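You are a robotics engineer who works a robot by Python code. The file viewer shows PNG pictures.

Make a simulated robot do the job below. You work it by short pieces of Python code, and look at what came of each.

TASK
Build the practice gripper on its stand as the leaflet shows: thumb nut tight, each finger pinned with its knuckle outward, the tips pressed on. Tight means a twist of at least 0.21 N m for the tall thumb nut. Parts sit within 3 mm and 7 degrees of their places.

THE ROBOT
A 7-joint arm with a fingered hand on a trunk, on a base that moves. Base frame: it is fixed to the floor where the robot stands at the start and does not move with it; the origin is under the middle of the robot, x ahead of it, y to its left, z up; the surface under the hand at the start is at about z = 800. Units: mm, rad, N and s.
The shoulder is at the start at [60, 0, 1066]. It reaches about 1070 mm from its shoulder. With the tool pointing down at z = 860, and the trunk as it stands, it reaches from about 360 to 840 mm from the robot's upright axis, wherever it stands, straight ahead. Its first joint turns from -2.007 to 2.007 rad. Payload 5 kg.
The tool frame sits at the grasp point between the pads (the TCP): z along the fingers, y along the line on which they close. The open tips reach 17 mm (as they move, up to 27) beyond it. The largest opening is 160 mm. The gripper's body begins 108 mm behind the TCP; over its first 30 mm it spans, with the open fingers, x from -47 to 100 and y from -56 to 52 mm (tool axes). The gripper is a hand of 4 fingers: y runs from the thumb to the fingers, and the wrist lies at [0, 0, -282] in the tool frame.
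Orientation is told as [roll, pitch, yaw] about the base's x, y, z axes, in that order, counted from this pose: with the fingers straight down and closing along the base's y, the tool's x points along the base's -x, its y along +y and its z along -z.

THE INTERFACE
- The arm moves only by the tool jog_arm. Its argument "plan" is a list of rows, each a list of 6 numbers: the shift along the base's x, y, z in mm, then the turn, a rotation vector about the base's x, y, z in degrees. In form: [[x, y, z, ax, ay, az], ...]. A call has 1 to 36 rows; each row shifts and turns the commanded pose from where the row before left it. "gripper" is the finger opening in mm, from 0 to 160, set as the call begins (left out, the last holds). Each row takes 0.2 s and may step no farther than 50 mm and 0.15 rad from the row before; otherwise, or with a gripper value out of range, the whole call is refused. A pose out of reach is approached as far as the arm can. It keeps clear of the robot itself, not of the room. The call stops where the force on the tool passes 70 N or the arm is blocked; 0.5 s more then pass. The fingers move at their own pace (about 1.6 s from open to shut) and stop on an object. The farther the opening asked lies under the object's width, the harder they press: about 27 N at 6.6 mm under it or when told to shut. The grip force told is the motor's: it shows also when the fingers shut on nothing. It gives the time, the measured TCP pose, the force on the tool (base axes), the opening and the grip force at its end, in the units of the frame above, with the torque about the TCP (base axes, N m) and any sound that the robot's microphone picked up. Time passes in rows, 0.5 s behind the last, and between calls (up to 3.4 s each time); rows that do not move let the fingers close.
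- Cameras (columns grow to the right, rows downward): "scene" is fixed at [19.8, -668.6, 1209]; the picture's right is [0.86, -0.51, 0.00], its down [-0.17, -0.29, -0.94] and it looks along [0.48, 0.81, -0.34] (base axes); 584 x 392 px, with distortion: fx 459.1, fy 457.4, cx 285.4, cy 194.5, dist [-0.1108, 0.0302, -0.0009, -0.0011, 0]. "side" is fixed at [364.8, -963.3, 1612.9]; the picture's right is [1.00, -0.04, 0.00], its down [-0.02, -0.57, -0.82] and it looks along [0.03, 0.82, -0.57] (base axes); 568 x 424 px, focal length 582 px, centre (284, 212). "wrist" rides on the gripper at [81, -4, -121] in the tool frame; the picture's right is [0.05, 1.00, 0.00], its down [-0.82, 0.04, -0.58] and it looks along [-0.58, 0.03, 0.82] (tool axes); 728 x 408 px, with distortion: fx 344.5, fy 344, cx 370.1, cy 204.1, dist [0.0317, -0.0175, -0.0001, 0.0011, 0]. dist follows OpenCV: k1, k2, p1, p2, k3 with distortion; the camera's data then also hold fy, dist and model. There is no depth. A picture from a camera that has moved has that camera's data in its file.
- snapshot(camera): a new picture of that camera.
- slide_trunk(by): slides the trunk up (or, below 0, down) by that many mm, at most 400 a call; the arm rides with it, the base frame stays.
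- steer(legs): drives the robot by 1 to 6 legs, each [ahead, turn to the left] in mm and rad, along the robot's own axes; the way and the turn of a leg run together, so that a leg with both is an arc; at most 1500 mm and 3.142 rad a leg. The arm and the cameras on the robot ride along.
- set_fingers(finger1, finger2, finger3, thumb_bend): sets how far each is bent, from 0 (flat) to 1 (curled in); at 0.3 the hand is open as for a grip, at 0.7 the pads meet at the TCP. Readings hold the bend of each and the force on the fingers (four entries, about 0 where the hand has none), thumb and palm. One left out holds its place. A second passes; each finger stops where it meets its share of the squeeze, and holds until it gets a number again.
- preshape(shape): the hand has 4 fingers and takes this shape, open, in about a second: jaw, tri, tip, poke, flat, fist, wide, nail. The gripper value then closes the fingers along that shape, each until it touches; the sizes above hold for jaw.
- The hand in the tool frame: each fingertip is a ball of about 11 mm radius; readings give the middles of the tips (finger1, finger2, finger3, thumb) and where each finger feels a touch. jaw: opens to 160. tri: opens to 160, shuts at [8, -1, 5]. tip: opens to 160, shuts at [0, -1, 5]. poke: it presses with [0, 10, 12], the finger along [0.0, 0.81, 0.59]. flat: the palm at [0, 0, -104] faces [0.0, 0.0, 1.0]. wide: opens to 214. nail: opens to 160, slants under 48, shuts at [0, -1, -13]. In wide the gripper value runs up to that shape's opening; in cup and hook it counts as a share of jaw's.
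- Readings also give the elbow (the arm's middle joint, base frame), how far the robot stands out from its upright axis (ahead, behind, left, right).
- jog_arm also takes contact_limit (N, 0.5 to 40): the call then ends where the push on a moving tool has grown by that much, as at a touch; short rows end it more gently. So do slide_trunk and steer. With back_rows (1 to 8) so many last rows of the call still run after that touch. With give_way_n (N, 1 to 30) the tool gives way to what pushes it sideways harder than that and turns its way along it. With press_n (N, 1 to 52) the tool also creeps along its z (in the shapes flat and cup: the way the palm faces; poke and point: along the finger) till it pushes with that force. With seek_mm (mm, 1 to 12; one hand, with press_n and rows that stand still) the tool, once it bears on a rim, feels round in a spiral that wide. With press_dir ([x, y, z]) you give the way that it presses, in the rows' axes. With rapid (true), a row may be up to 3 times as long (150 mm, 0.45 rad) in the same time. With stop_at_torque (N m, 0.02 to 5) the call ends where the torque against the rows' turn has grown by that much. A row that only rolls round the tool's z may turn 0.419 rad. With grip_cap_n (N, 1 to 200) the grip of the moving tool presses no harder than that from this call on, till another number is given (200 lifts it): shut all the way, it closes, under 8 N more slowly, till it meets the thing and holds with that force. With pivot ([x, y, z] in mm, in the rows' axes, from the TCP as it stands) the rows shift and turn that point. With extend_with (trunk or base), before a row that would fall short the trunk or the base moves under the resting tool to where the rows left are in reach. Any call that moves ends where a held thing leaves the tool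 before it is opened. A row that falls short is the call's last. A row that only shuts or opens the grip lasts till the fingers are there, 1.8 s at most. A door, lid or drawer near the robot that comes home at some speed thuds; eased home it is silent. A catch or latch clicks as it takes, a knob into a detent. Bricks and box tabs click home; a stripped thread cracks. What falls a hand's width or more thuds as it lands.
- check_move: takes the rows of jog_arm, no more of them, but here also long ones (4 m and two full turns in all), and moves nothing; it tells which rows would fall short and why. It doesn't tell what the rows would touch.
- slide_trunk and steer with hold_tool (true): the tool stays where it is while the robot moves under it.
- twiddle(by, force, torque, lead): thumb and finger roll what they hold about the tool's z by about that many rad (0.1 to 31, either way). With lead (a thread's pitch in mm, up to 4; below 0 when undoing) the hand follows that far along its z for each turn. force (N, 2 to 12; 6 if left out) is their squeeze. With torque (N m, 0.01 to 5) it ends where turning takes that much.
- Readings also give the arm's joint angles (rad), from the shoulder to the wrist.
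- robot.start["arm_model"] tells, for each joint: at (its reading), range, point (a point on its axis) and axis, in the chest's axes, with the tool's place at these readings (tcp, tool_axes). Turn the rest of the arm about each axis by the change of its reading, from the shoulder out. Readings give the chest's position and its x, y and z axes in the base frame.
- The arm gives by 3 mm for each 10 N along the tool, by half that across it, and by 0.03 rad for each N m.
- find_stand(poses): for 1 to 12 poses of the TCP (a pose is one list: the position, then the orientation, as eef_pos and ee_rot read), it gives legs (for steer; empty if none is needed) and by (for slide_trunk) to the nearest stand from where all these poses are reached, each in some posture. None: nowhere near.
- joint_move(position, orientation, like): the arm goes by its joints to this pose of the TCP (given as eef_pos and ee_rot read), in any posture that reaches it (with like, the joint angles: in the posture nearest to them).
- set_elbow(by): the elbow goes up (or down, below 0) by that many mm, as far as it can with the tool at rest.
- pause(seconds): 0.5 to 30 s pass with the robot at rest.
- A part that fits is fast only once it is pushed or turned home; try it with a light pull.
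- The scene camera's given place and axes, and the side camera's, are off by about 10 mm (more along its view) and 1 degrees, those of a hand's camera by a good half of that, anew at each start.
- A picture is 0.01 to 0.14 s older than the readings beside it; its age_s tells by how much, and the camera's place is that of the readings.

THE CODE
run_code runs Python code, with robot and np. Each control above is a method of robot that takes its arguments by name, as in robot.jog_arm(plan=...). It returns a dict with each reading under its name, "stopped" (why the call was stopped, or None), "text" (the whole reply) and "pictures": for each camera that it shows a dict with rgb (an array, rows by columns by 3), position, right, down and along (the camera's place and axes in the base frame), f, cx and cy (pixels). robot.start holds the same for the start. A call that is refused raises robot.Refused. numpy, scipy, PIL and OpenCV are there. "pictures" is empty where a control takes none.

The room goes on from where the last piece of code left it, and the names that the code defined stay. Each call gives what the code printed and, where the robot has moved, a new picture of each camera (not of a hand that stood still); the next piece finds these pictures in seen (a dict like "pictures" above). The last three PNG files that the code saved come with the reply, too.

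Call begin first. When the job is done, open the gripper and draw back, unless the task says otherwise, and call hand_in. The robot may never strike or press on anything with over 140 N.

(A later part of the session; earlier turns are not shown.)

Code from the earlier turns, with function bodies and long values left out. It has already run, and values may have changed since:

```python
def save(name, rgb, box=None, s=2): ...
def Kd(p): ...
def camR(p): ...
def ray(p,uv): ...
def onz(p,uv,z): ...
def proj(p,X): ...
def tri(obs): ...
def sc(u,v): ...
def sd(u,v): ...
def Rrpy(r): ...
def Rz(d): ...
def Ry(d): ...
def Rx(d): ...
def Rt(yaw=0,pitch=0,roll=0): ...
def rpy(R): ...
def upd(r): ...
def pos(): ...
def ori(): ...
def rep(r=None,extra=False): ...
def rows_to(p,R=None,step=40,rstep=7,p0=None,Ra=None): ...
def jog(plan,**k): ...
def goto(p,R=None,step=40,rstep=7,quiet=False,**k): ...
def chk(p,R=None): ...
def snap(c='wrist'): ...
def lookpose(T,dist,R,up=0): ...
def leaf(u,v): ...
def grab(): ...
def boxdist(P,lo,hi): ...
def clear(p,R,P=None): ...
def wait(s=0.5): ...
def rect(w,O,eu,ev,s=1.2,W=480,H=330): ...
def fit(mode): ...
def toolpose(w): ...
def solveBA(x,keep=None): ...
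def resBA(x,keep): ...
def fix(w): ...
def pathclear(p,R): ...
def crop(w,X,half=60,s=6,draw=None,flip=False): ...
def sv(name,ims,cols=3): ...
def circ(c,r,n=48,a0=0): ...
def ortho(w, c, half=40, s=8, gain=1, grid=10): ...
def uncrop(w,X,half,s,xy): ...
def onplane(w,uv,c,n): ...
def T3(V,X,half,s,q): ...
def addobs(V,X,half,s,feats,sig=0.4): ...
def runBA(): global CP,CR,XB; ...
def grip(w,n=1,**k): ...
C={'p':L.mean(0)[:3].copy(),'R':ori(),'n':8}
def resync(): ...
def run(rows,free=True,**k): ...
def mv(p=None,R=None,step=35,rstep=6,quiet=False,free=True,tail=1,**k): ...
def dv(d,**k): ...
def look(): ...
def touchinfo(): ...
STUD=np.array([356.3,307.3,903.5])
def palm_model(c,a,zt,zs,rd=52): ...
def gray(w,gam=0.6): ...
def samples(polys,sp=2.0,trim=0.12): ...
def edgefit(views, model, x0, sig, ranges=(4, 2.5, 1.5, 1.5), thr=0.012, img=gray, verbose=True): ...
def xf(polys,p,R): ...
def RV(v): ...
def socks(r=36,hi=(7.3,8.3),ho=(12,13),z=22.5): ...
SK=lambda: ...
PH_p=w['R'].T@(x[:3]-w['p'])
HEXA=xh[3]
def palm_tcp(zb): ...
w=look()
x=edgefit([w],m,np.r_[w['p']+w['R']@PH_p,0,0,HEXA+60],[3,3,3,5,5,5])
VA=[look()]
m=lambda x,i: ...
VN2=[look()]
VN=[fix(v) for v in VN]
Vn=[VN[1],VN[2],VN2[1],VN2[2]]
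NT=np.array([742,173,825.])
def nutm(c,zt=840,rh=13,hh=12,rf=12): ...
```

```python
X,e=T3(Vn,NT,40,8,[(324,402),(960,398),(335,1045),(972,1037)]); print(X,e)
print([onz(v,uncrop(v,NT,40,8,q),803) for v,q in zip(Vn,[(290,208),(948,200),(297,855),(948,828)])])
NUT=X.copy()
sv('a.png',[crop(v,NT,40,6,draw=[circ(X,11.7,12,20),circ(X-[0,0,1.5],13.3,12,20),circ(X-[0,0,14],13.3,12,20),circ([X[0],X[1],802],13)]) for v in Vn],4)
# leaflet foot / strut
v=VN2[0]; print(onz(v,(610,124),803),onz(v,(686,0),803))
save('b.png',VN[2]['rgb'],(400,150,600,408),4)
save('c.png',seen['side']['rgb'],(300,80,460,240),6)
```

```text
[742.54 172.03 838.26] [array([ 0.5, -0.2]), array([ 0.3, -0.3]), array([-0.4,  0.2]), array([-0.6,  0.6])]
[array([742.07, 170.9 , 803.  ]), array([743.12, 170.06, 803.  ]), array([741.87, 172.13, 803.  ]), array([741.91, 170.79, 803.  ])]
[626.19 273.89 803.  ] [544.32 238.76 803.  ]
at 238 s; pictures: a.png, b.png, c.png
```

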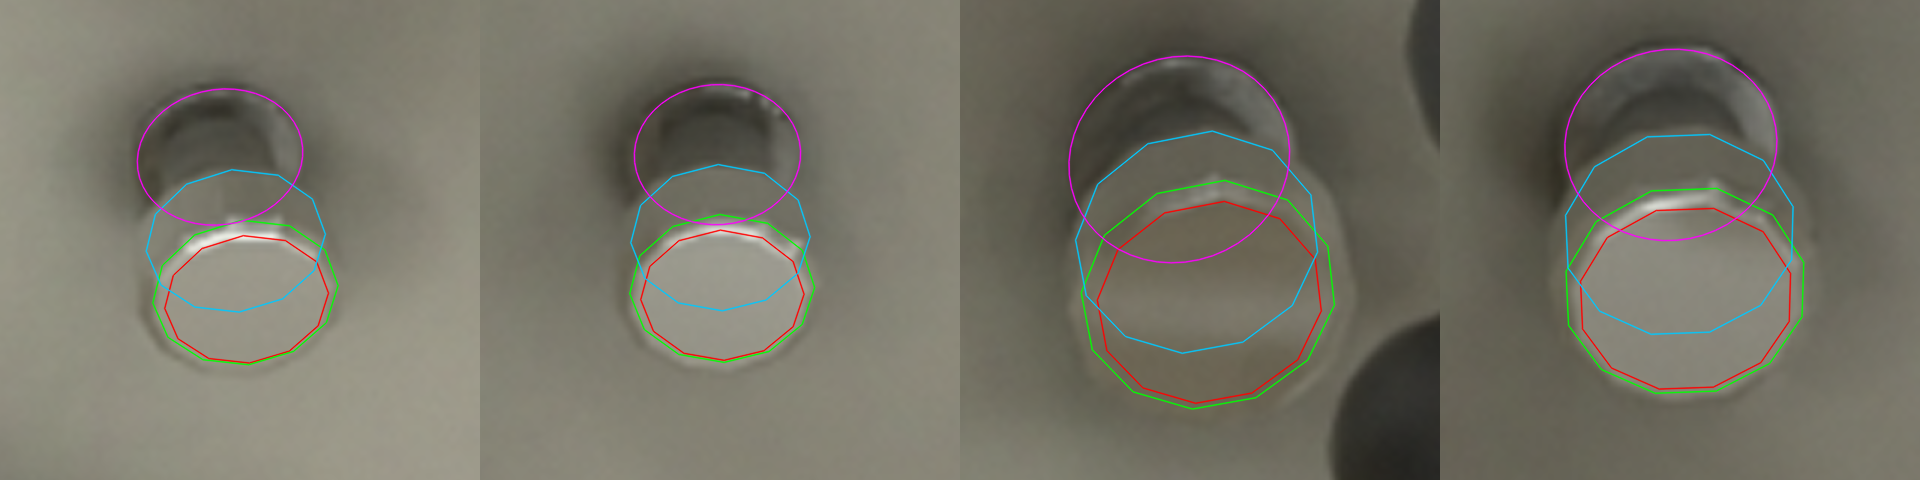

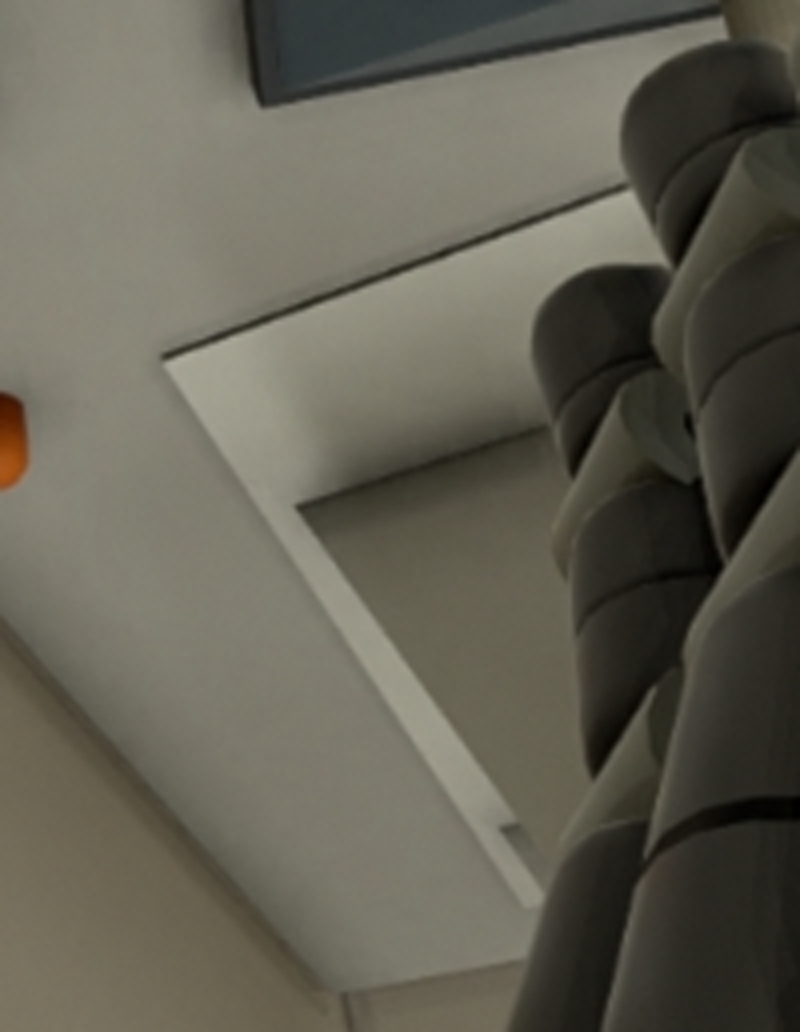

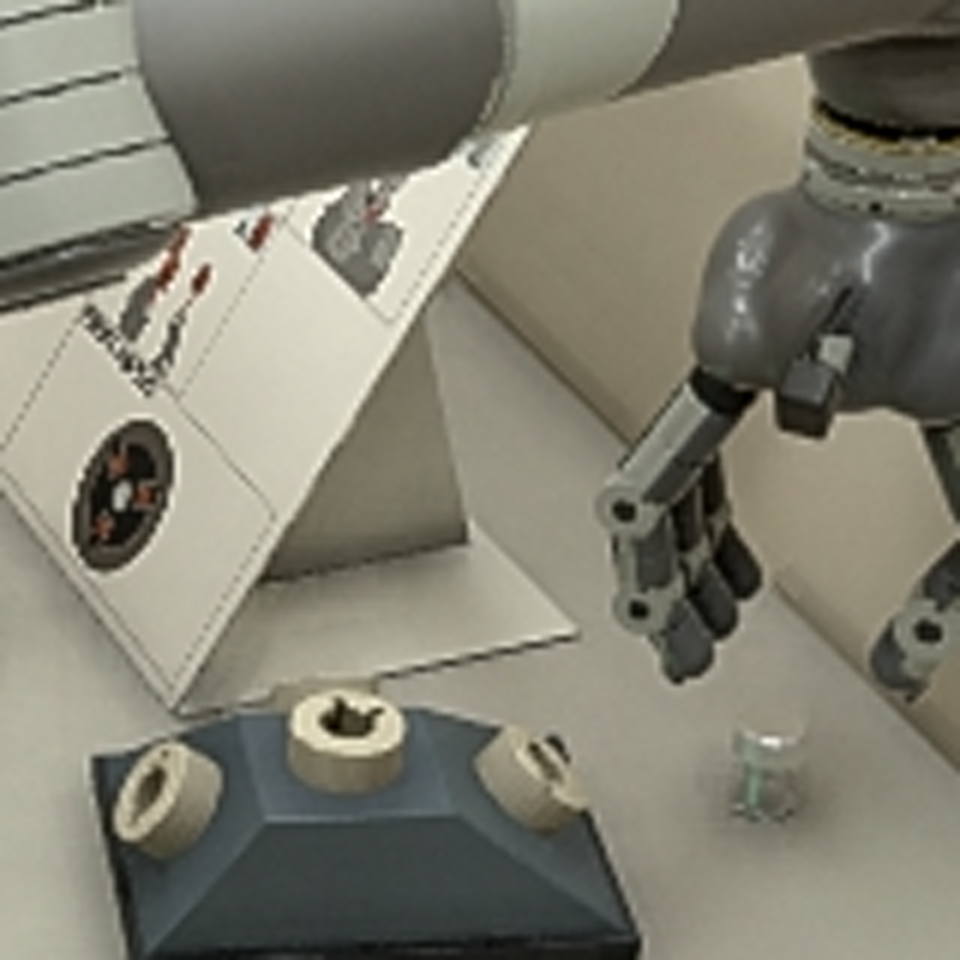

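```python
mv([680,60,950],Rt(32),step=25)
upd(robot.preshape(shape='tip')); grip(46); 
NUT=np.array([742.4,171.5,838.3])
mv([NUT[0],NUT[1],930],step=20)
mv([NUT[0],NUT[1],870],step=12); w=look(); touchinfo()
X=NUT
sv('a.png',[crop(w,X,80,5,draw=[circ(X,13,12,17),circ(X-[0,0,14],14.5,12,17),circ([X[0],X[1],802],13)])])
```

```text
t 239.4 pos [680.3, 59.9, 949.6] rpy [ 0.1  0.1 32. ] F [-0.4, 0.6, 1.3] M [-0.04, 0.04, -0.01] w 51.0 gf 0.1 stop None
t 245.1 pos [742.3, 170.5, 929.3] rpy [-0.1  0.2 32. ] F [-0.2, -0.1, 0.1] M [0.0, -0.02, -0.03] w 46.4 gf 0.1 stop None
t 246.4 pos [741.7, 172.9, 870.5] rpy [-0.1  0.2 32. ] F [-0.4, -0.5, -0.3] M [-0.03, 0.0, 0.0] w 46.4 gf 0.1 stop None
['mean force: [0.11, 0.05, -0.07]', 'width: 46.4', 'finger_force: 0.1', 'finger forces: [0.0, 0.1, 0.1, 0.0, 0.1, 0.0]', 'fingertips: [[30.2, 125.1, -14.3], [-0.3, 32.9, 5.8], [-30.7, 124.3, -15.1], [-0.3, -35.8, 3.9]]']
at 247 s; pictures: scene, wrist, side, a.png
```

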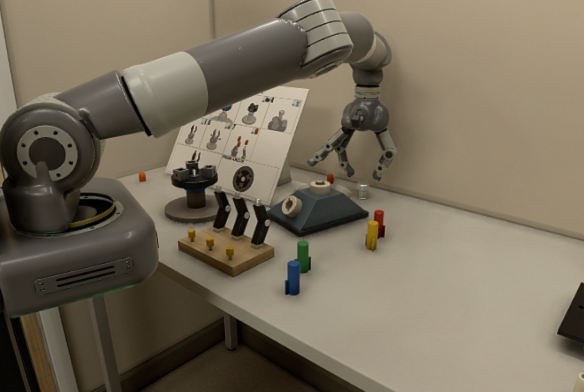

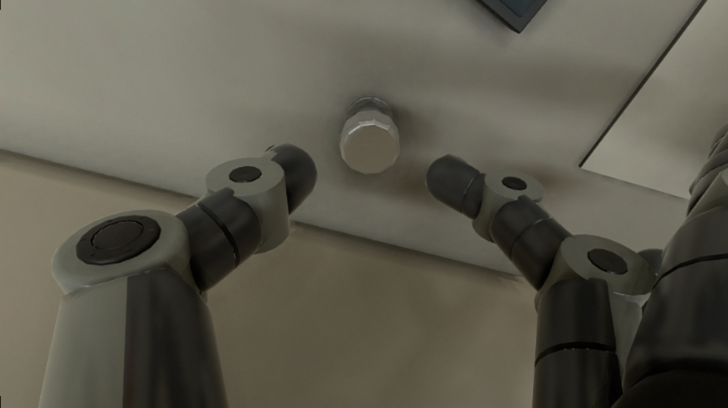

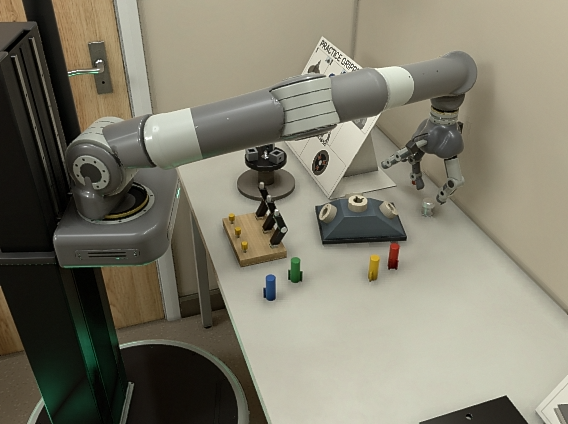

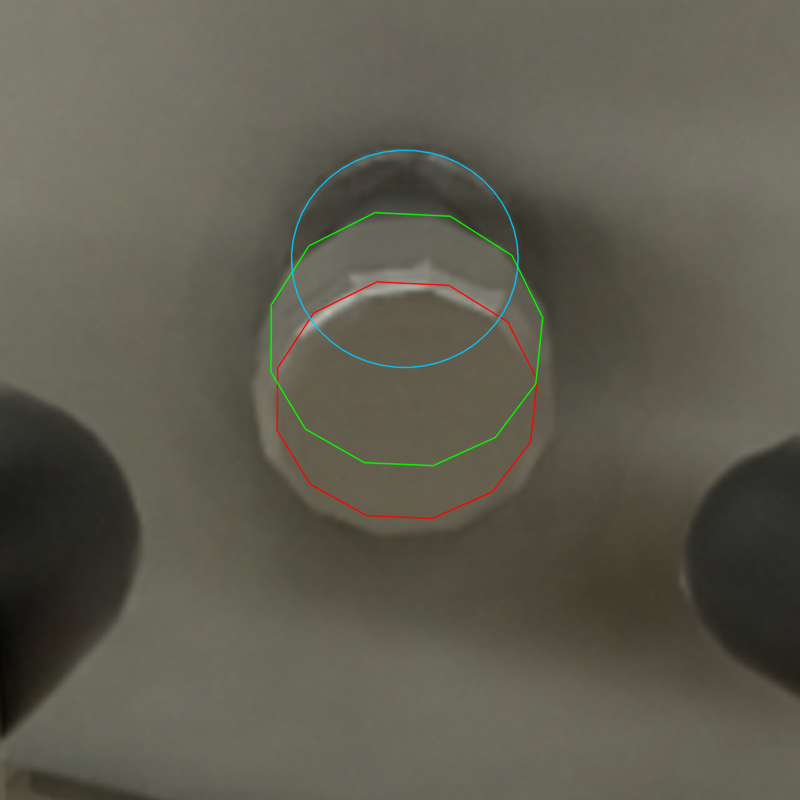

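```python
def close(cap,w=0,n=3,maxit=8):
    for i in range(maxit):
        r=run([[0]*6]*n,gripper=w,grip_cap_n=cap)
        f=r['finger forces']
        if r['finger_force']>0.85*cap or r['stopped']: break
    rep(); touchinfo(); return r
mv([742.8,171.8,850],Rt(40),step=8)
mv([742.8,171.8,838.8],step=3,contact_limit=3)
w0=look()
close(10)
dv([0,0,30],step=5); touchinfo(); w=look()
X=w['p']+w['R']@[0,0,0]
sv('a.png',[crop(v,v['p'],80,5,draw=[circ(v['p'],13,12,26),circ(v['p']-[0,0,14],14.5,12,26),circ(v['p']-[0,0,36.5],13)]) for v in (w0,w)]+[crop(snap('scene'),X,40,10)])
```

```text
t 248.1 pos [740.8, 171.7, 851.7] rpy [ 0.2 -0.3 40. ] F [0.3, 0.5, 0.3] M [-0.01, 0.01, -0.02] w 46.4 gf 0.0 stop None
t 249.5 pos [743.3, 171.2, 838.7] rpy [ 0.2 -0.3 39.9] F [0.1, 0.4, 0.2] M [0.01, 0.01, -0.04] w 46.4 gf 0.0 stop None
t 252.1 pos [743.4, 171.2, 838.7] rpy [ 0.2 -0.3 39.9] F [-0.4, 0.2, 0.0] M [0.01, 0.0, 0.0] w 26.2 gf 10.2 stop None
['mean force: [0.05, -0.12, -0.07]', 'width: 26.2', 'finger_force: 10.2', 'finger forces: [0.0, 8.7, 0.0, 0.1, 8.8, 0.0]', 'fingertips: [[30.2, 105.9, -0.7], [0.0, 24.0, 6.4], [-30.0, 104.3, -0.2], [0.3, -23.6, 4.0]]', 'touch: [-, [-1.2, 16.0, 5.8], -, [1.2, -14.0, 4.3]]']
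t 253.7 pos [742.2, 172.3, 870.0] rpy [ 0.2 -0.3 39.9] F [-0.7, 0.3, -0.6] M [0.02, 0.01, 0.01] w 26.2 gf 9.8 stop None
['width: 26.2', 'finger_force: 9.8', 'finger forces: [0.0, 8.8, 0.0, 0.1, 8.9, 0.1]', 'fingertips: [[29.8, 95.4, 3.4], [0.0, 24.0, 6.4], [-29.7, 94.8, 4.1], [0.3, -23.6, 4.0]]', 'touch: [-, [-1.0, 16.2, 6.4], -, [1.0, -13.9, 3.3]]']
at 254 s; pictures: scene, wrist, side
```

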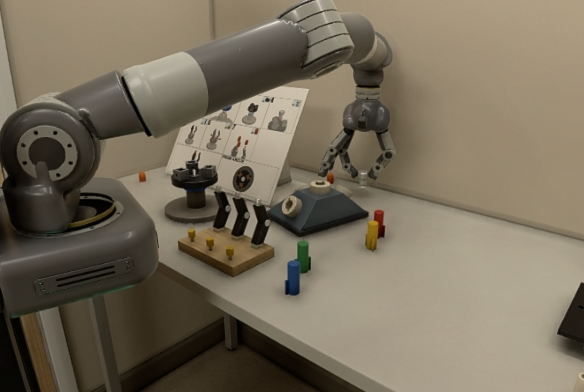

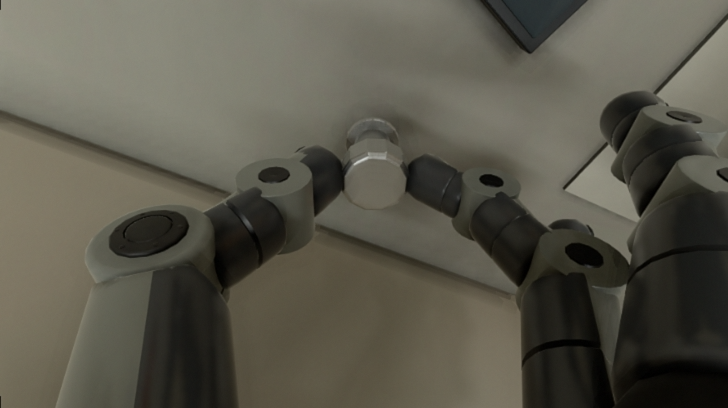

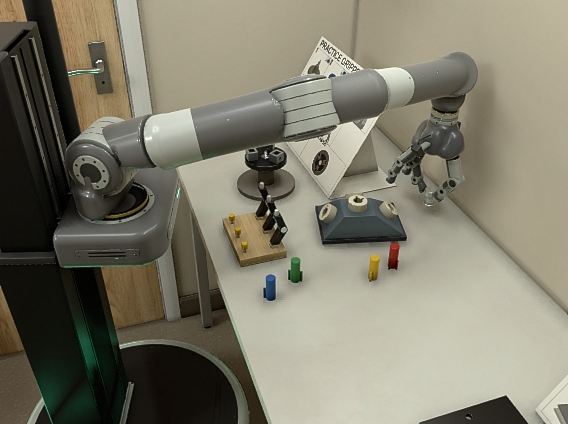

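```python
def nutdraw(v,d=(0,0,0)):
    c=v['p']+v['R']@np.array(d,float)
    return [circ(c,13,12,26),circ(c-[0,0,14],14.5,12,26),circ(c-[0,0,36.5],13)]
sv('a.png',[crop(v,v['p']-[0,0,12],60,6,draw=nutdraw(v)) for v in (w0,w)],2)
```

```text
at 254 s; pictures: a.png
```

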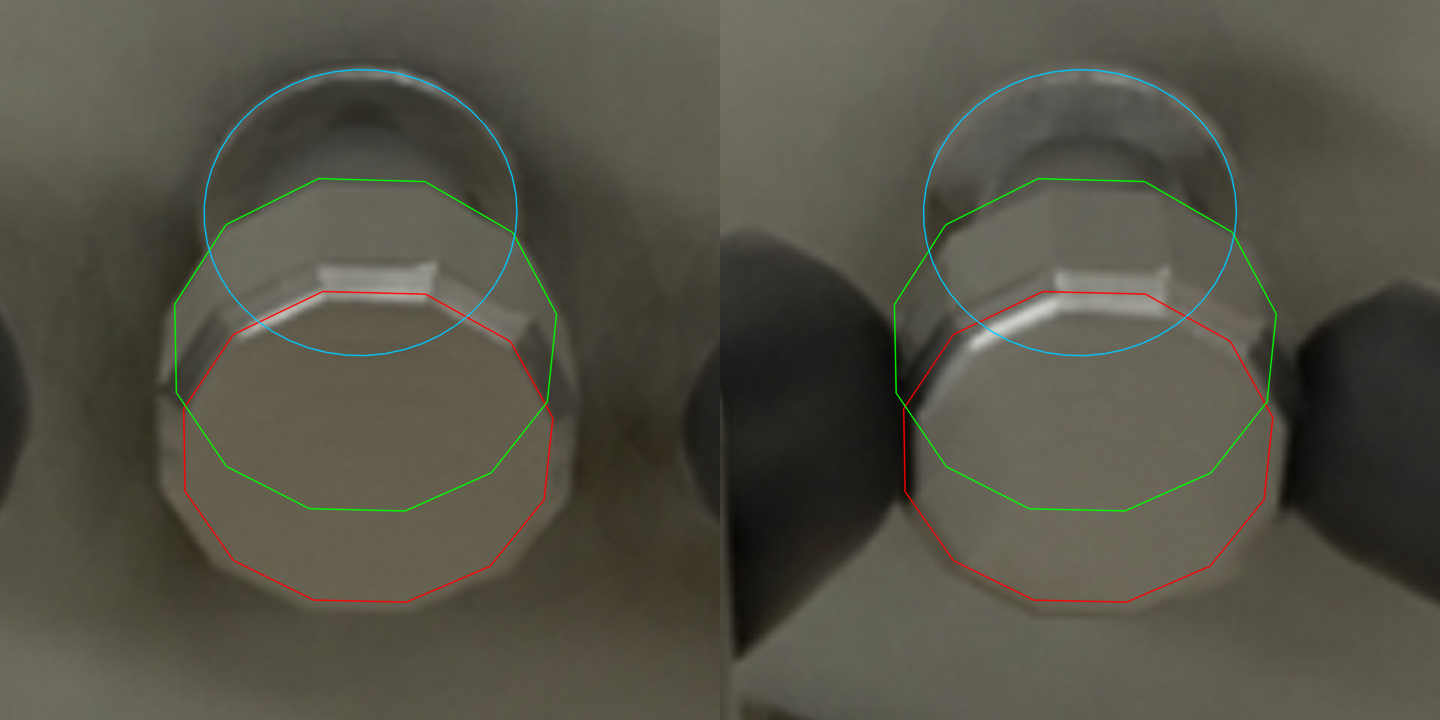

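```python
mv([720,120,930],step=20); mv([600,60,1000],step=25); mv([420,170,1000],Rt(47),step=25)
AX=np.array([356.7,307.4])
R=Rt(47); off=R@np.array([-0.2,0.3,0])
mv([AX[0]-off[0],AX[1]-off[1],990],R,step=22)
mv([AX[0]-off[0],AX[1]-off[1],960],step=10); mv([AX[0]-off[0],AX[1]-off[1],948],step=5)
w=look()
mp=lambda x,i: xf(SK(),x[:3],Rz(x[3]))
x=edgefit([w],mp,np.r_[AX,913,77.2],[2,2,1,1])
sv('a.png',[crop(w,w['p']-[0,0,25],110,4,draw=nutdraw(w)+mp(x,0)),crop(snap('scene'),w['p']-[0,0,25],44,10)],2)
```

```text
t 255.8 pos [720.5, 120.5, 929.7] rpy [ 0.1 -0.1 40. ] F [-0.7, 0.2, -0.2] M [0.03, 0.01, 0.0] w 26.2 gf 9.8 stop None
t 257.9 pos [600.6, 58.6, 998.8] rpy [ 0.1 -0.2 40. ] F [-0.5, 0.0, 0.1] M [-0.01, 0.02, 0.01] w 26.3 gf 9.7 stop None
t 260.1 pos [418.3, 170.4, 997.4] rpy [ 0.  -0.1 47. ] F [0.0, -0.6, 0.6] M [-0.03, 0.02, -0.03] w 26.3 gf 9.9 stop None
t 262.1 pos [358.0, 306.8, 989.0] rpy [ 0.1  0.1 47. ] F [0.5, 0.4, -1.1] M [-0.02, 0.04, 0.01] w 26.3 gf 10.3 stop None
t 263.2 pos [355.4, 306.4, 958.5] rpy [-0.1  0.1 47.1] F [-0.3, 0.3, -0.1] M [0.0, 0.01, 0.02] w 26.3 gf 9.9 stop None
t 264.0 pos [357.2, 305.7, 948.0] rpy [-0.1  0.2 47. ] F [0.1, 0.1, -0.9] M [0.01, -0.02, 0.0] w 26.3 gf 10.1 stop None
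fit [356.72 307.53 912.73  77.11] n 95 med px 0.23265022145750935 sd [0.05 0.05 0.12 0.05]
at 265 s; pictures: scene, wrist, side, a.png
```

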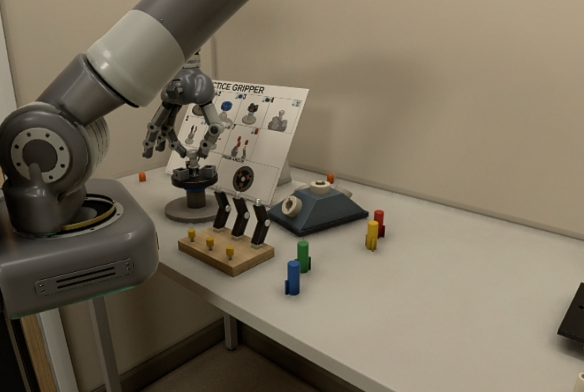

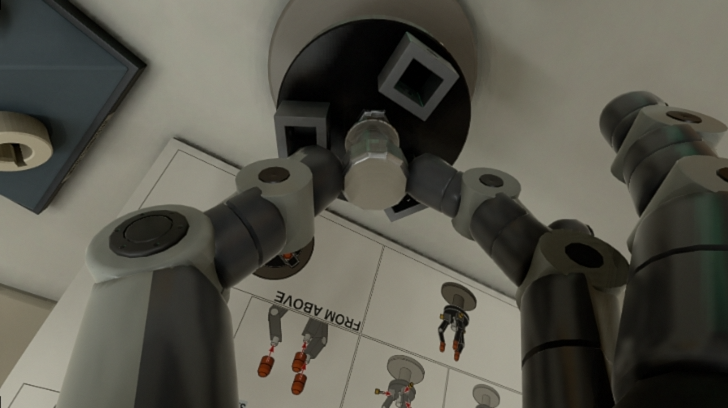

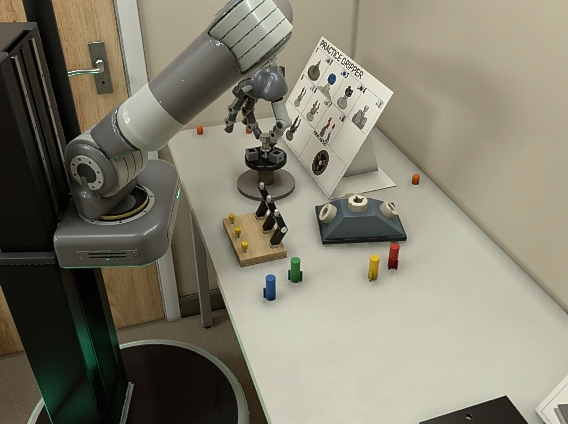

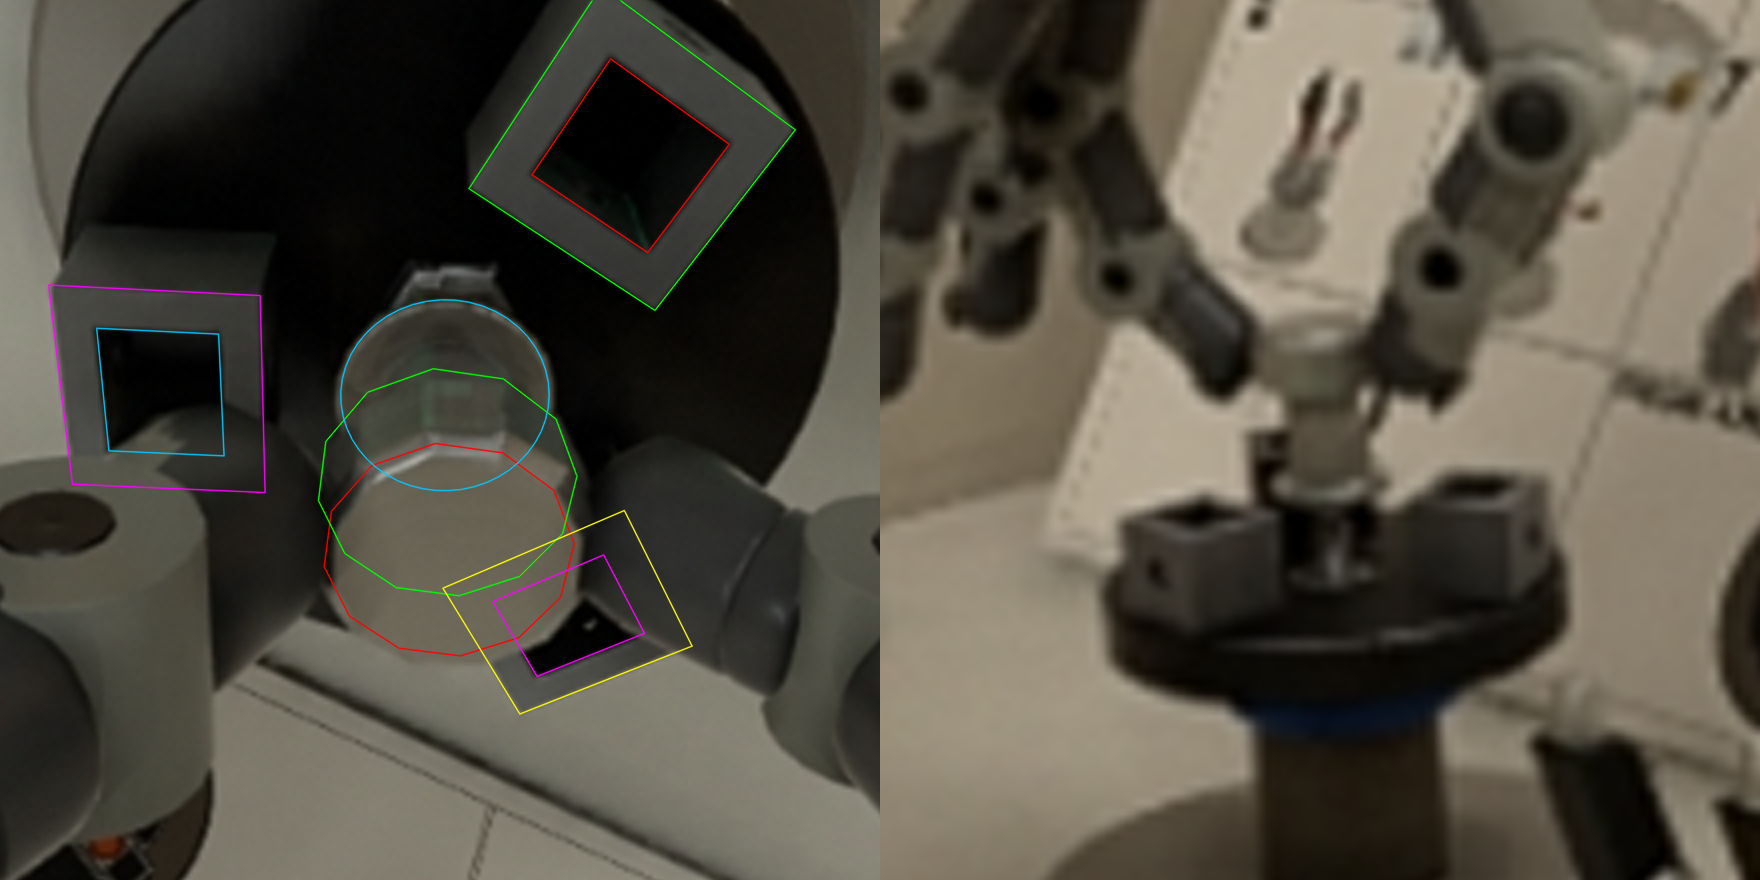

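```python
PAL=np.array([356.7,307.4,912.8]); PANG=77.2
def loc(w=None,model=None,quiet=False):
    # true TCP position from the palm's sockets in the picture
    w=w or look()
    x=edgefit([w],model or mp,np.r_[PAL,PANG],[2,2,2,1],verbose=not quiet)
    w['true']=w['p']-(x[:3]-PAL); w['x']=x
    if not quiet: print('true',w['true'],'cmd',C['p'],'read',w['p'])
    return w
w=loc(w); C['p']=w['true'].copy(); C['n']=6
mv([AX[0]-off[0],AX[1]-off[1],943],step=3,free=False)
w=loc(); C['p']=w['true'].copy()
mv([AX[0]-off[0],AX[1]-off[1],942],step=3,free=False)
dv([0,0,-12],step=0.6,contact_limit=2.5,tail=0,free=False); touchinfo()
w=loc()
sv('a.png',[crop(w,w['p']-[0,0,25],110,4,draw=nutdraw(w)+mp(w['x'],0)),crop(snap('scene'),w['p']-[0,0,25],44,10)],2)
```

```text
fit [356.72 307.53 912.72  77.11] n 95 med px 0.23085821096712883 sd [0.05 0.05 0.12 0.05]
true [356.99 306.26 948.57] cmd [356.85 306.82 948.  ] read [357.01 306.39 948.49]
t 265.5 pos [356.6, 306.6, 943.3] rpy [ 0.1  0.  47.1] F [-0.6, 0.0, -0.2] M [0.0, 0.05, 0.02] w 26.3 gf 10.2 stop None
fit [356.89 307.86 913.19  77.14] n 99 med px 0.22399582521775596 sd [0.04 0.05 0.12 0.05]
true [357.05 306.67 943.34] cmd [356.78 307.05 943.  ] read [357.24 307.13 943.73]
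t 266.5 pos [357.3, 307.7, 941.0] rpy [ 0.1  0.1 47.1] F [-0.5, 0.2, -0.3] M [0.02, 0.02, 0.01] w 26.3 gf 9.6 stop None
t 269.9 pos [356.6, 306.9, 934.0] rpy [ 0.1  0.1 47.1] F [0.3, 1.1, -1.3] M [-0.04, -0.02, 0.0] w 26.2 gf 10.5 stop stopped in row 15: the force on the tool changed by as much as was asked; the commanded pose now lies on the row's line, as far along as the tool got
['width: 26.2', 'finger_force: 10.5', 'finger forces: [0.2, 9.1, 0.1, 0.0, 8.5, 0.0]', 'fingertips: [[30.4, 95.5, 4.3], [-0.7, 22.9, 4.5], [-29.7, 94.8, 4.1], [0.4, -24.9, 3.8]]', 'touch: [-, [-0.9, 15.4, 5.5], -, [0.1, -15.4, 4.0]]', "stopped in row 15: the force on the tool changed by as much as was asked; the commanded pose now lies on the row's line, as far along as the tool got"]
fit [356.51 307.47 912.56  77.12] n 109 med px 0.22755135025820994 sd [0.04 0.05 0.11 0.04]
true [356.51 307.08 933.87] cmd [356.6 306.9 934. ] read [356.33 307.15 933.64]
at 270 s; pictures: scene, wrist, side, a.png
```

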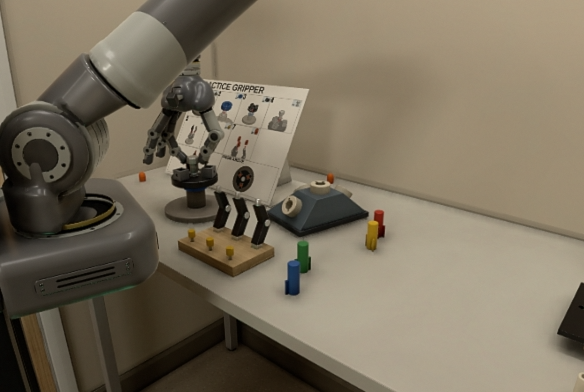

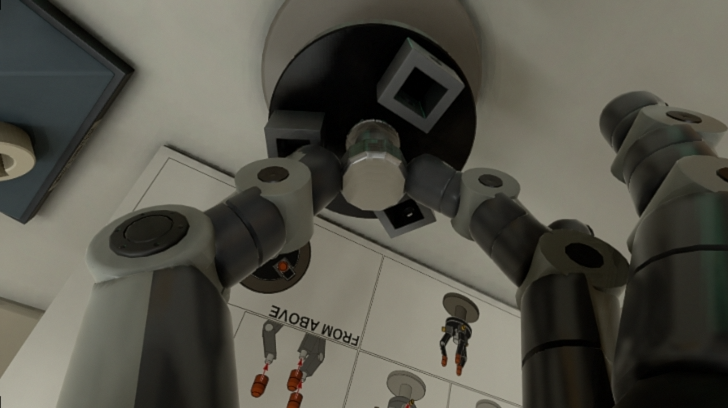

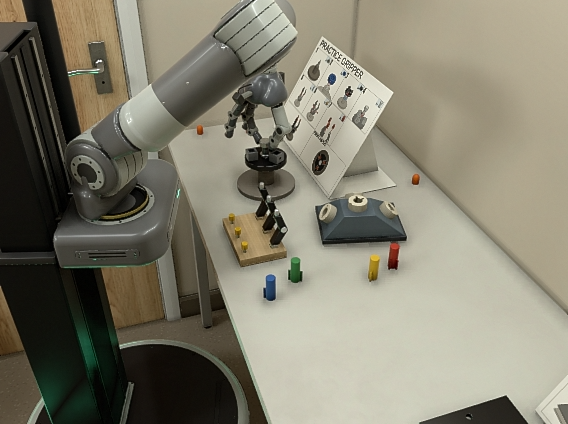

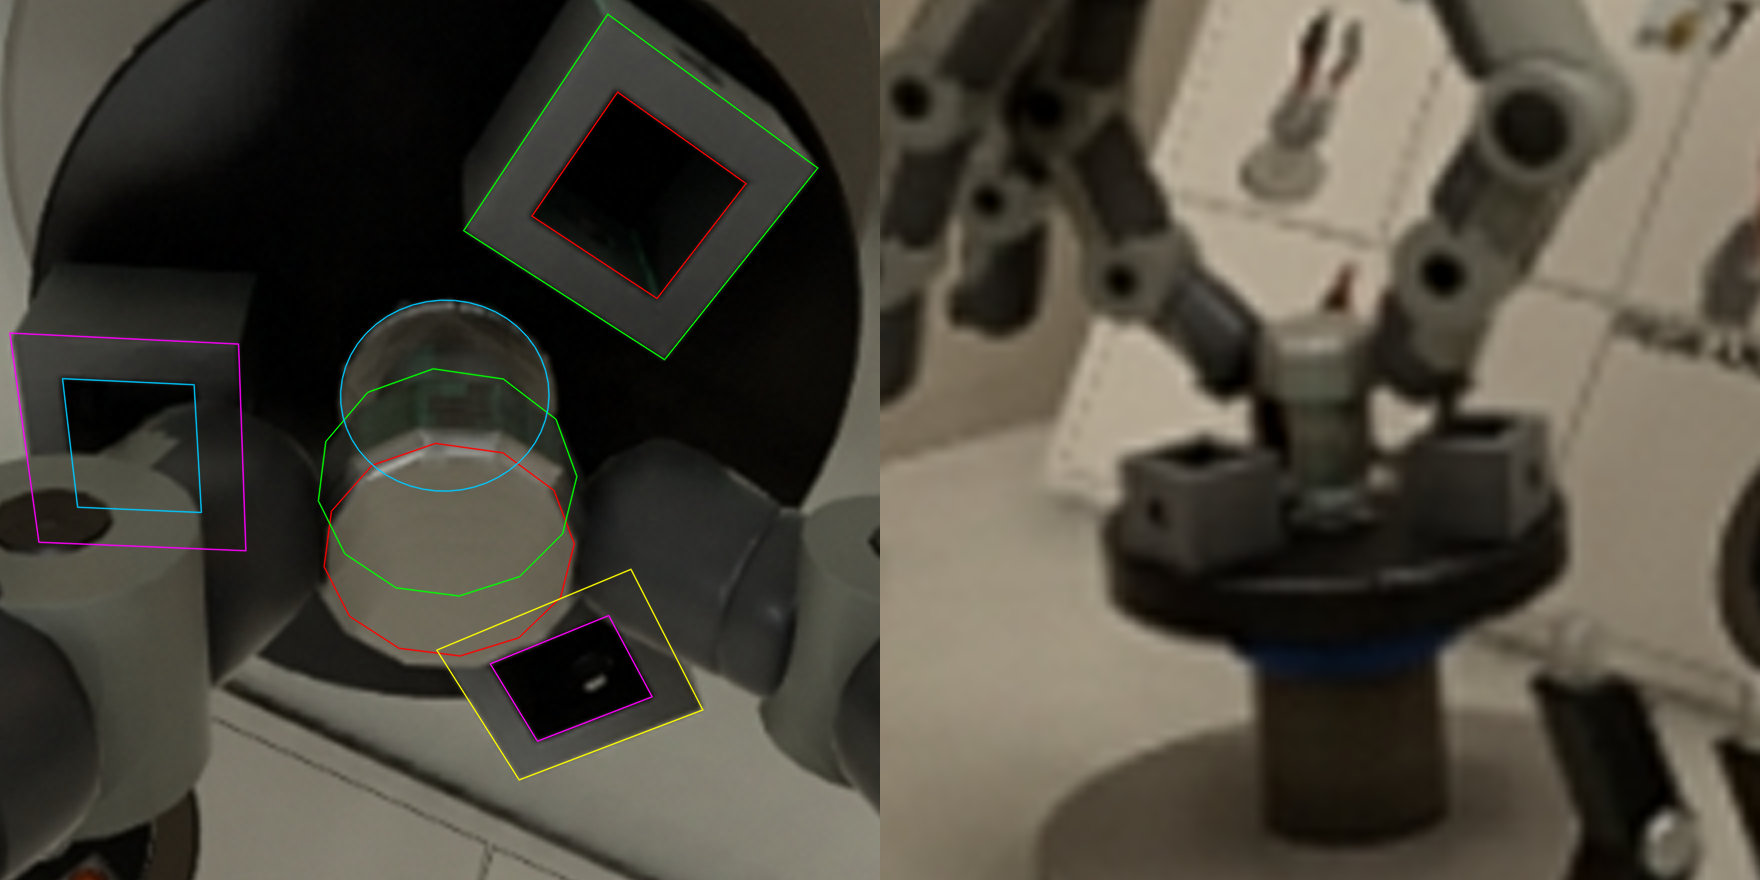

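```python
dv([0,0,-0.6],free=False)
wa=look()
r=upd(robot.twiddle(by=6.28,force=6,torque=0.12,lead=1.25)); resync(); rep(extra=True)
w=loc()
def nutworld(v,zt,a=26):
    c=np.r_[AX,zt]+(v['x'][:3]-PAL)
    return [circ(c,13,12,a),circ(c-[0,0,14],14.5,12,a),circ(c-[0,0,36.5],13)]
wa=loc(wa)
sv('a.png',[crop(v,v['p']-[0,0,15],70,6,draw=nutworld(v,934)) for v in (wa,w)],2)
```

```text
t 270.9 pos [356.7, 306.9, 933.8] rpy [ 0.1  0.1 47.1] F [0.3, -0.5, 0.3] M [-0.01, 0.02, -0.03] w 26.3 gf 9.3 stop None
t 290.3 pos [356.7, 307.9, 932.8] rpy [   0.1   -0.5 -132.8] F [1.1, -0.6, 0.1] M [0.02, 0.01, 0.0] w 37.2 gf 0.0 stop None
clock: 290.3
eef_pos: [356.7, 307.9, 932.8]
ee_rot: [0.002, -0.008, -2.318]
force: [1.1, -0.6, 0.1]
mean force: [-0.01, 0.07, -0.34]
moment: [0.02, 0.01, 0.0]
width: 37.2
finger_force: 0.0
shape: tip
bend: [0.01, 0.61, 0.01, 0.61]
finger forces: [0.1, 0.0, 0.0, 0.0, 0.0, 0.1]
fingertips: [[29.7, 124.7, -14.4], [0.7, 28.3, 6.0], [-30.2, 123.7, -15.1], [0.1, -30.6, 3.4]]
joint angles: [-0.037, 0.255, 0.852, 2.11, -0.529, 1.037, 1.503]
elbow: [181.4, 33.7, 1435.6]
trunk travel left (down, up): [-678.0, 312.0]
robot x, y, heading: [2.8, -0.3, 0.003]
stands out: [487.0, 302.0, 398.0, 345.0]
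chest position: [0.5, -1.2, 1068.6]
chest axes: [[1.0, 0.0, 0.0], [0.0, 1.0, -0.0002], [0.0, 0.0002, 1.0]]
fingers rolled: 6.283
strokes: 3
fit [356.02 307.44 913.04  77.25] n 114 med px 0.25184312360032085 sd [0.05 0.04 0.1  0.05]
true [356.06 307.65 932.71] cmd [356.7 307.9 932.8] read [355.38 307.68 932.95]
fit [356.53 307.46 912.64  77.12] n 110 med px 0.2305201563946022 sd [0.04 0.05 0.11 0.04]
true [356.59 307.15 933.69] cmd [356.7 307.9 932.8] read [356.42 307.2  933.54]
at 291 s; pictures: scene, wrist, side, a.png
```

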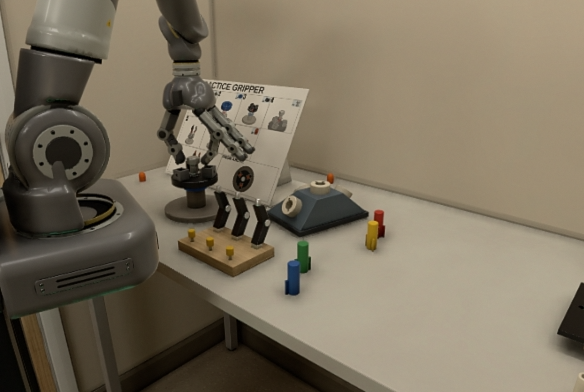

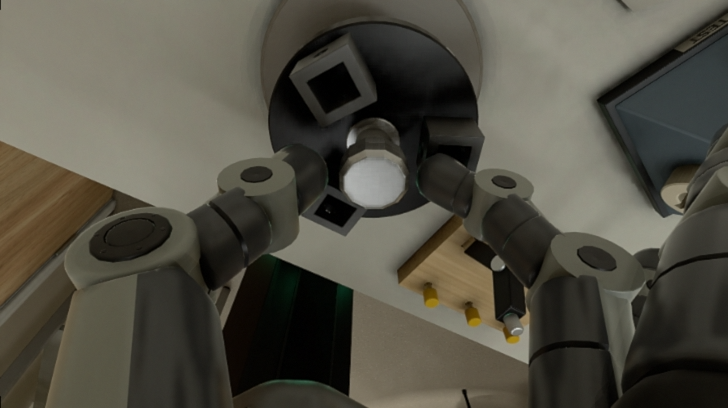

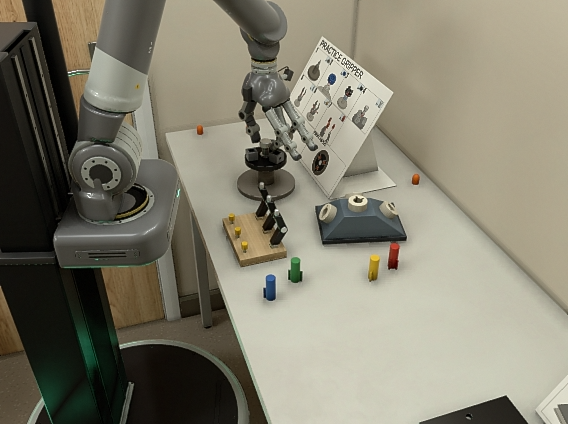

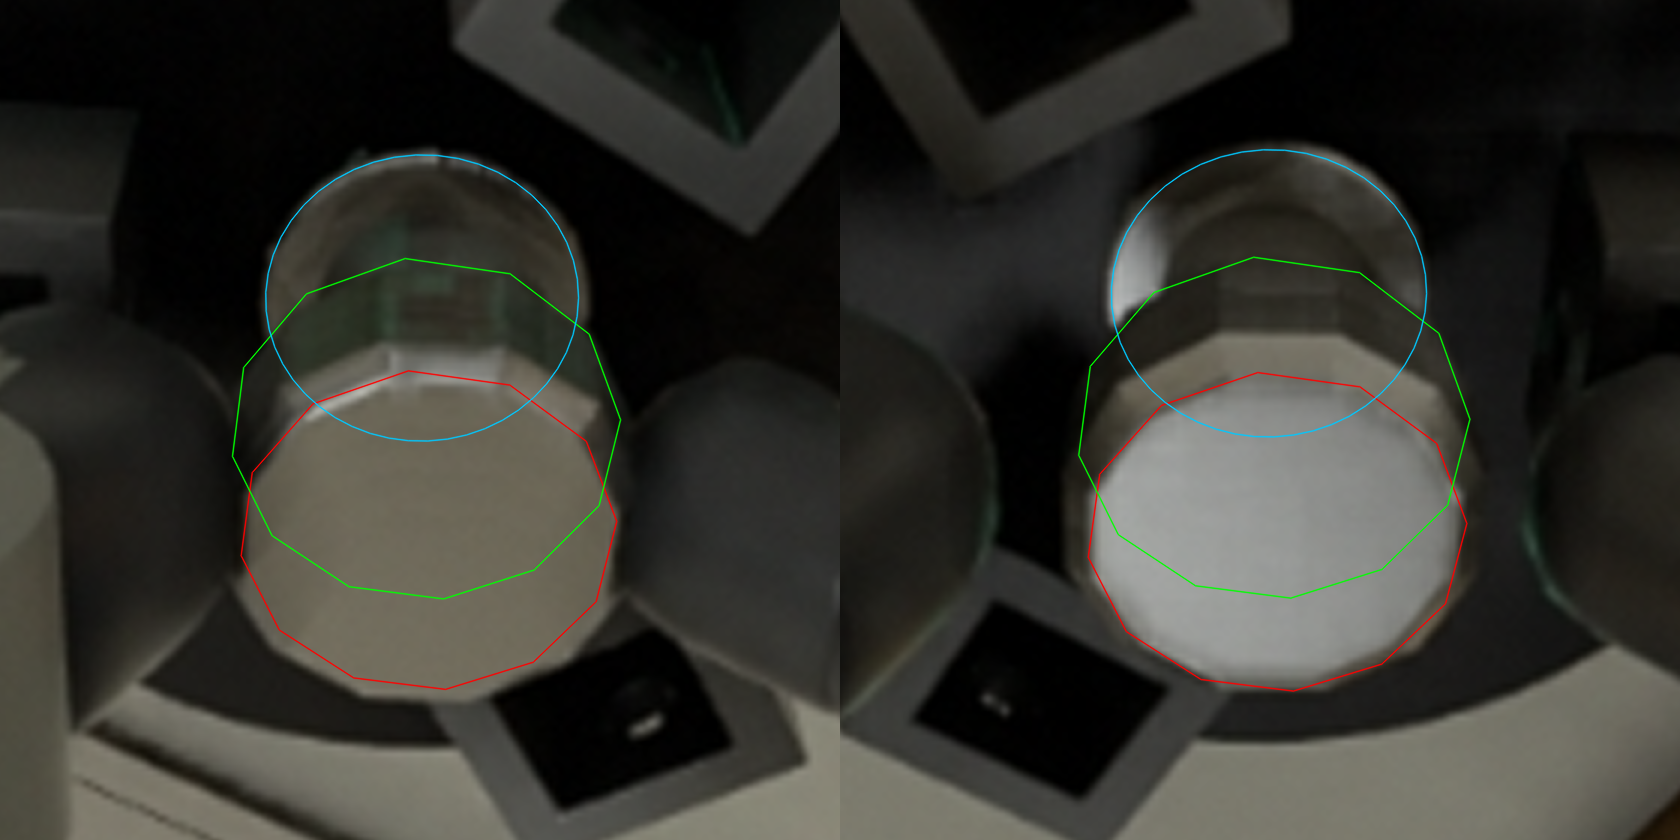

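```python
def nutfit(v,z0,a0=None):
    d=v['x'][:3]-PAL
    best=None
    mm=lambda x,i:[circ(np.r_[AX,x[0]]+d+[x[2],x[3],0],x[1],36),circ(np.r_[AX,x[0]-36.5]+d+[x[2],x[3],0],x[4],36)[0:0+37][(np.arange(37)*0+np.arange(37))]][:1]
    return edgefit([v],mm,[z0,12.5,0,0,13],[3,1,.15,.15,1],ranges=(3,2,1.5))
nutfit(w,933)
def stroke(deg,dz=0,lim=0.12,step=12):
    n=int(np.ceil(abs(deg)/step))
    r=run([[0,0,dz/n,0,0,deg/n]]*n,free=False,stop_at_torque=lim); rep(); return r
mv([AX[0],AX[1],932],Rt(-133),free=False)
mv(None,Rt(-43),rstep=8,free=False); mv(None,Rt(47),rstep=8,free=False)
w=loc(); C['p']=w['true'].copy(); nutfit(w,933)
mv([AX[0],AX[1],932],free=False)
close(8)
r=stroke(-180,-0.6); touchinfo()
run([[0]*6]*2,gripper=38)
w=loc(); nutfit(w,932)
sv('a.png',[crop(w,w['p']-[0,0,15],70,6,draw=nutworld(w,932.3))])
```

```text
fit [934.46  12.65   0.03  -0.03  13.  ] n 31 med px 0.3186883387058282 sd [0.25 0.05 0.1  0.13 1.  ]
t 291.3 pos [354.8, 306.7, 931.2] rpy [   0.1   -0.1 -133.4] F [-0.4, -0.3, 0.7] M [0.01, 0.0, -0.03] w 37.2 gf 0.1 stop None
t 294.2 pos [356.2, 307.6, 932.3] rpy [  0.2   0.3 -43. ] F [-0.1, 0.1, -0.1] M [0.03, -0.02, -0.01] w 37.2 gf 0.1 stop None
t 297.1 pos [356.1, 308.0, 932.1] rpy [-0.1 -0.1 46.9] F [0.3, 0.7, -0.3] M [0.01, 0.0, -0.03] w 37.2 gf 0.0 stop None
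fit [356.65 307.86 913.09  77.13] n 109 med px 0.26019725812708894 sd [0.04 0.06 0.11 0.04]
true [356.15 307.54 931.88] cmd [356.7 307.4 932. ] read [356.1  308.   932.17]
fit [934.5   13.    -0.02   0.02  13.  ] n 33 med px 0.4218932313315539 sd [0.25 0.05 0.11 0.12 1.  ]
t 298.0 pos [357.3, 308.2, 931.3] rpy [ 0.  -0.2 46.7] F [0.1, -0.3, -0.7] M [0.01, -0.03, 0.02] w 37.2 gf 0.0 stop None
t 299.9 pos [357.1, 308.3, 930.9] rpy [ 0.  -0.2 46.7] F [-1.0, 1.3, 0.1] M [0.04, 0.06, 0.0] w 26.5 gf 8.0 stop None
['mean force: [-0.23, 0.44, 0.24]', 'width: 26.5', 'finger_force: 8.0', 'finger forces: [0.0, 7.5, 0.1, 0.0, 6.7, 0.0]', 'fingertips: [[29.9, 105.5, -0.5], [0.1, 23.5, 5.6], [-29.8, 100.9, 2.5], [-0.3, -24.7, 3.6]]', 'touch: [-, [0.5, 15.0, 5.6], -, [-0.2, -15.1, 4.2]]']
t 303.5 pos [357.2, 306.7, 931.3] rpy [  -0.1   -0.1 -133.5] F [0.7, 3.0, 0.6] M [0.0, 0.02, 0.04] w 25.6 gf 7.6 stop None
['width: 25.6', 'finger_force: 7.6', 'finger forces: [0.0, 6.6, 0.1, 0.0, 7.7, 0.0]', 'fingertips: [[30.5, 101.7, 2.9], [0.1, 23.5, 5.6], [-29.9, 99.8, 3.5], [-0.3, -24.7, 3.6]]', 'touch: [-, [1.5, 14.6, 6.4], -, [0.0, -14.6, 4.3]]']
fit [356.92 307.66 911.37  77.28] n 114 med px 0.2654441251115423 sd [0.05 0.04 0.1  0.05]
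true [355.74 306.3  932.04] cmd [356.7 307.4 931.4] read [355.96 306.56 930.61]
fit [933.58  12.64   0.02  -0.02  13.  ] n 29 med px 0.43680142572283165 sd [0.27 0.05 0.11 0.12 1.  ]
at 305 s; pictures: scene, wrist, side, a.png
```

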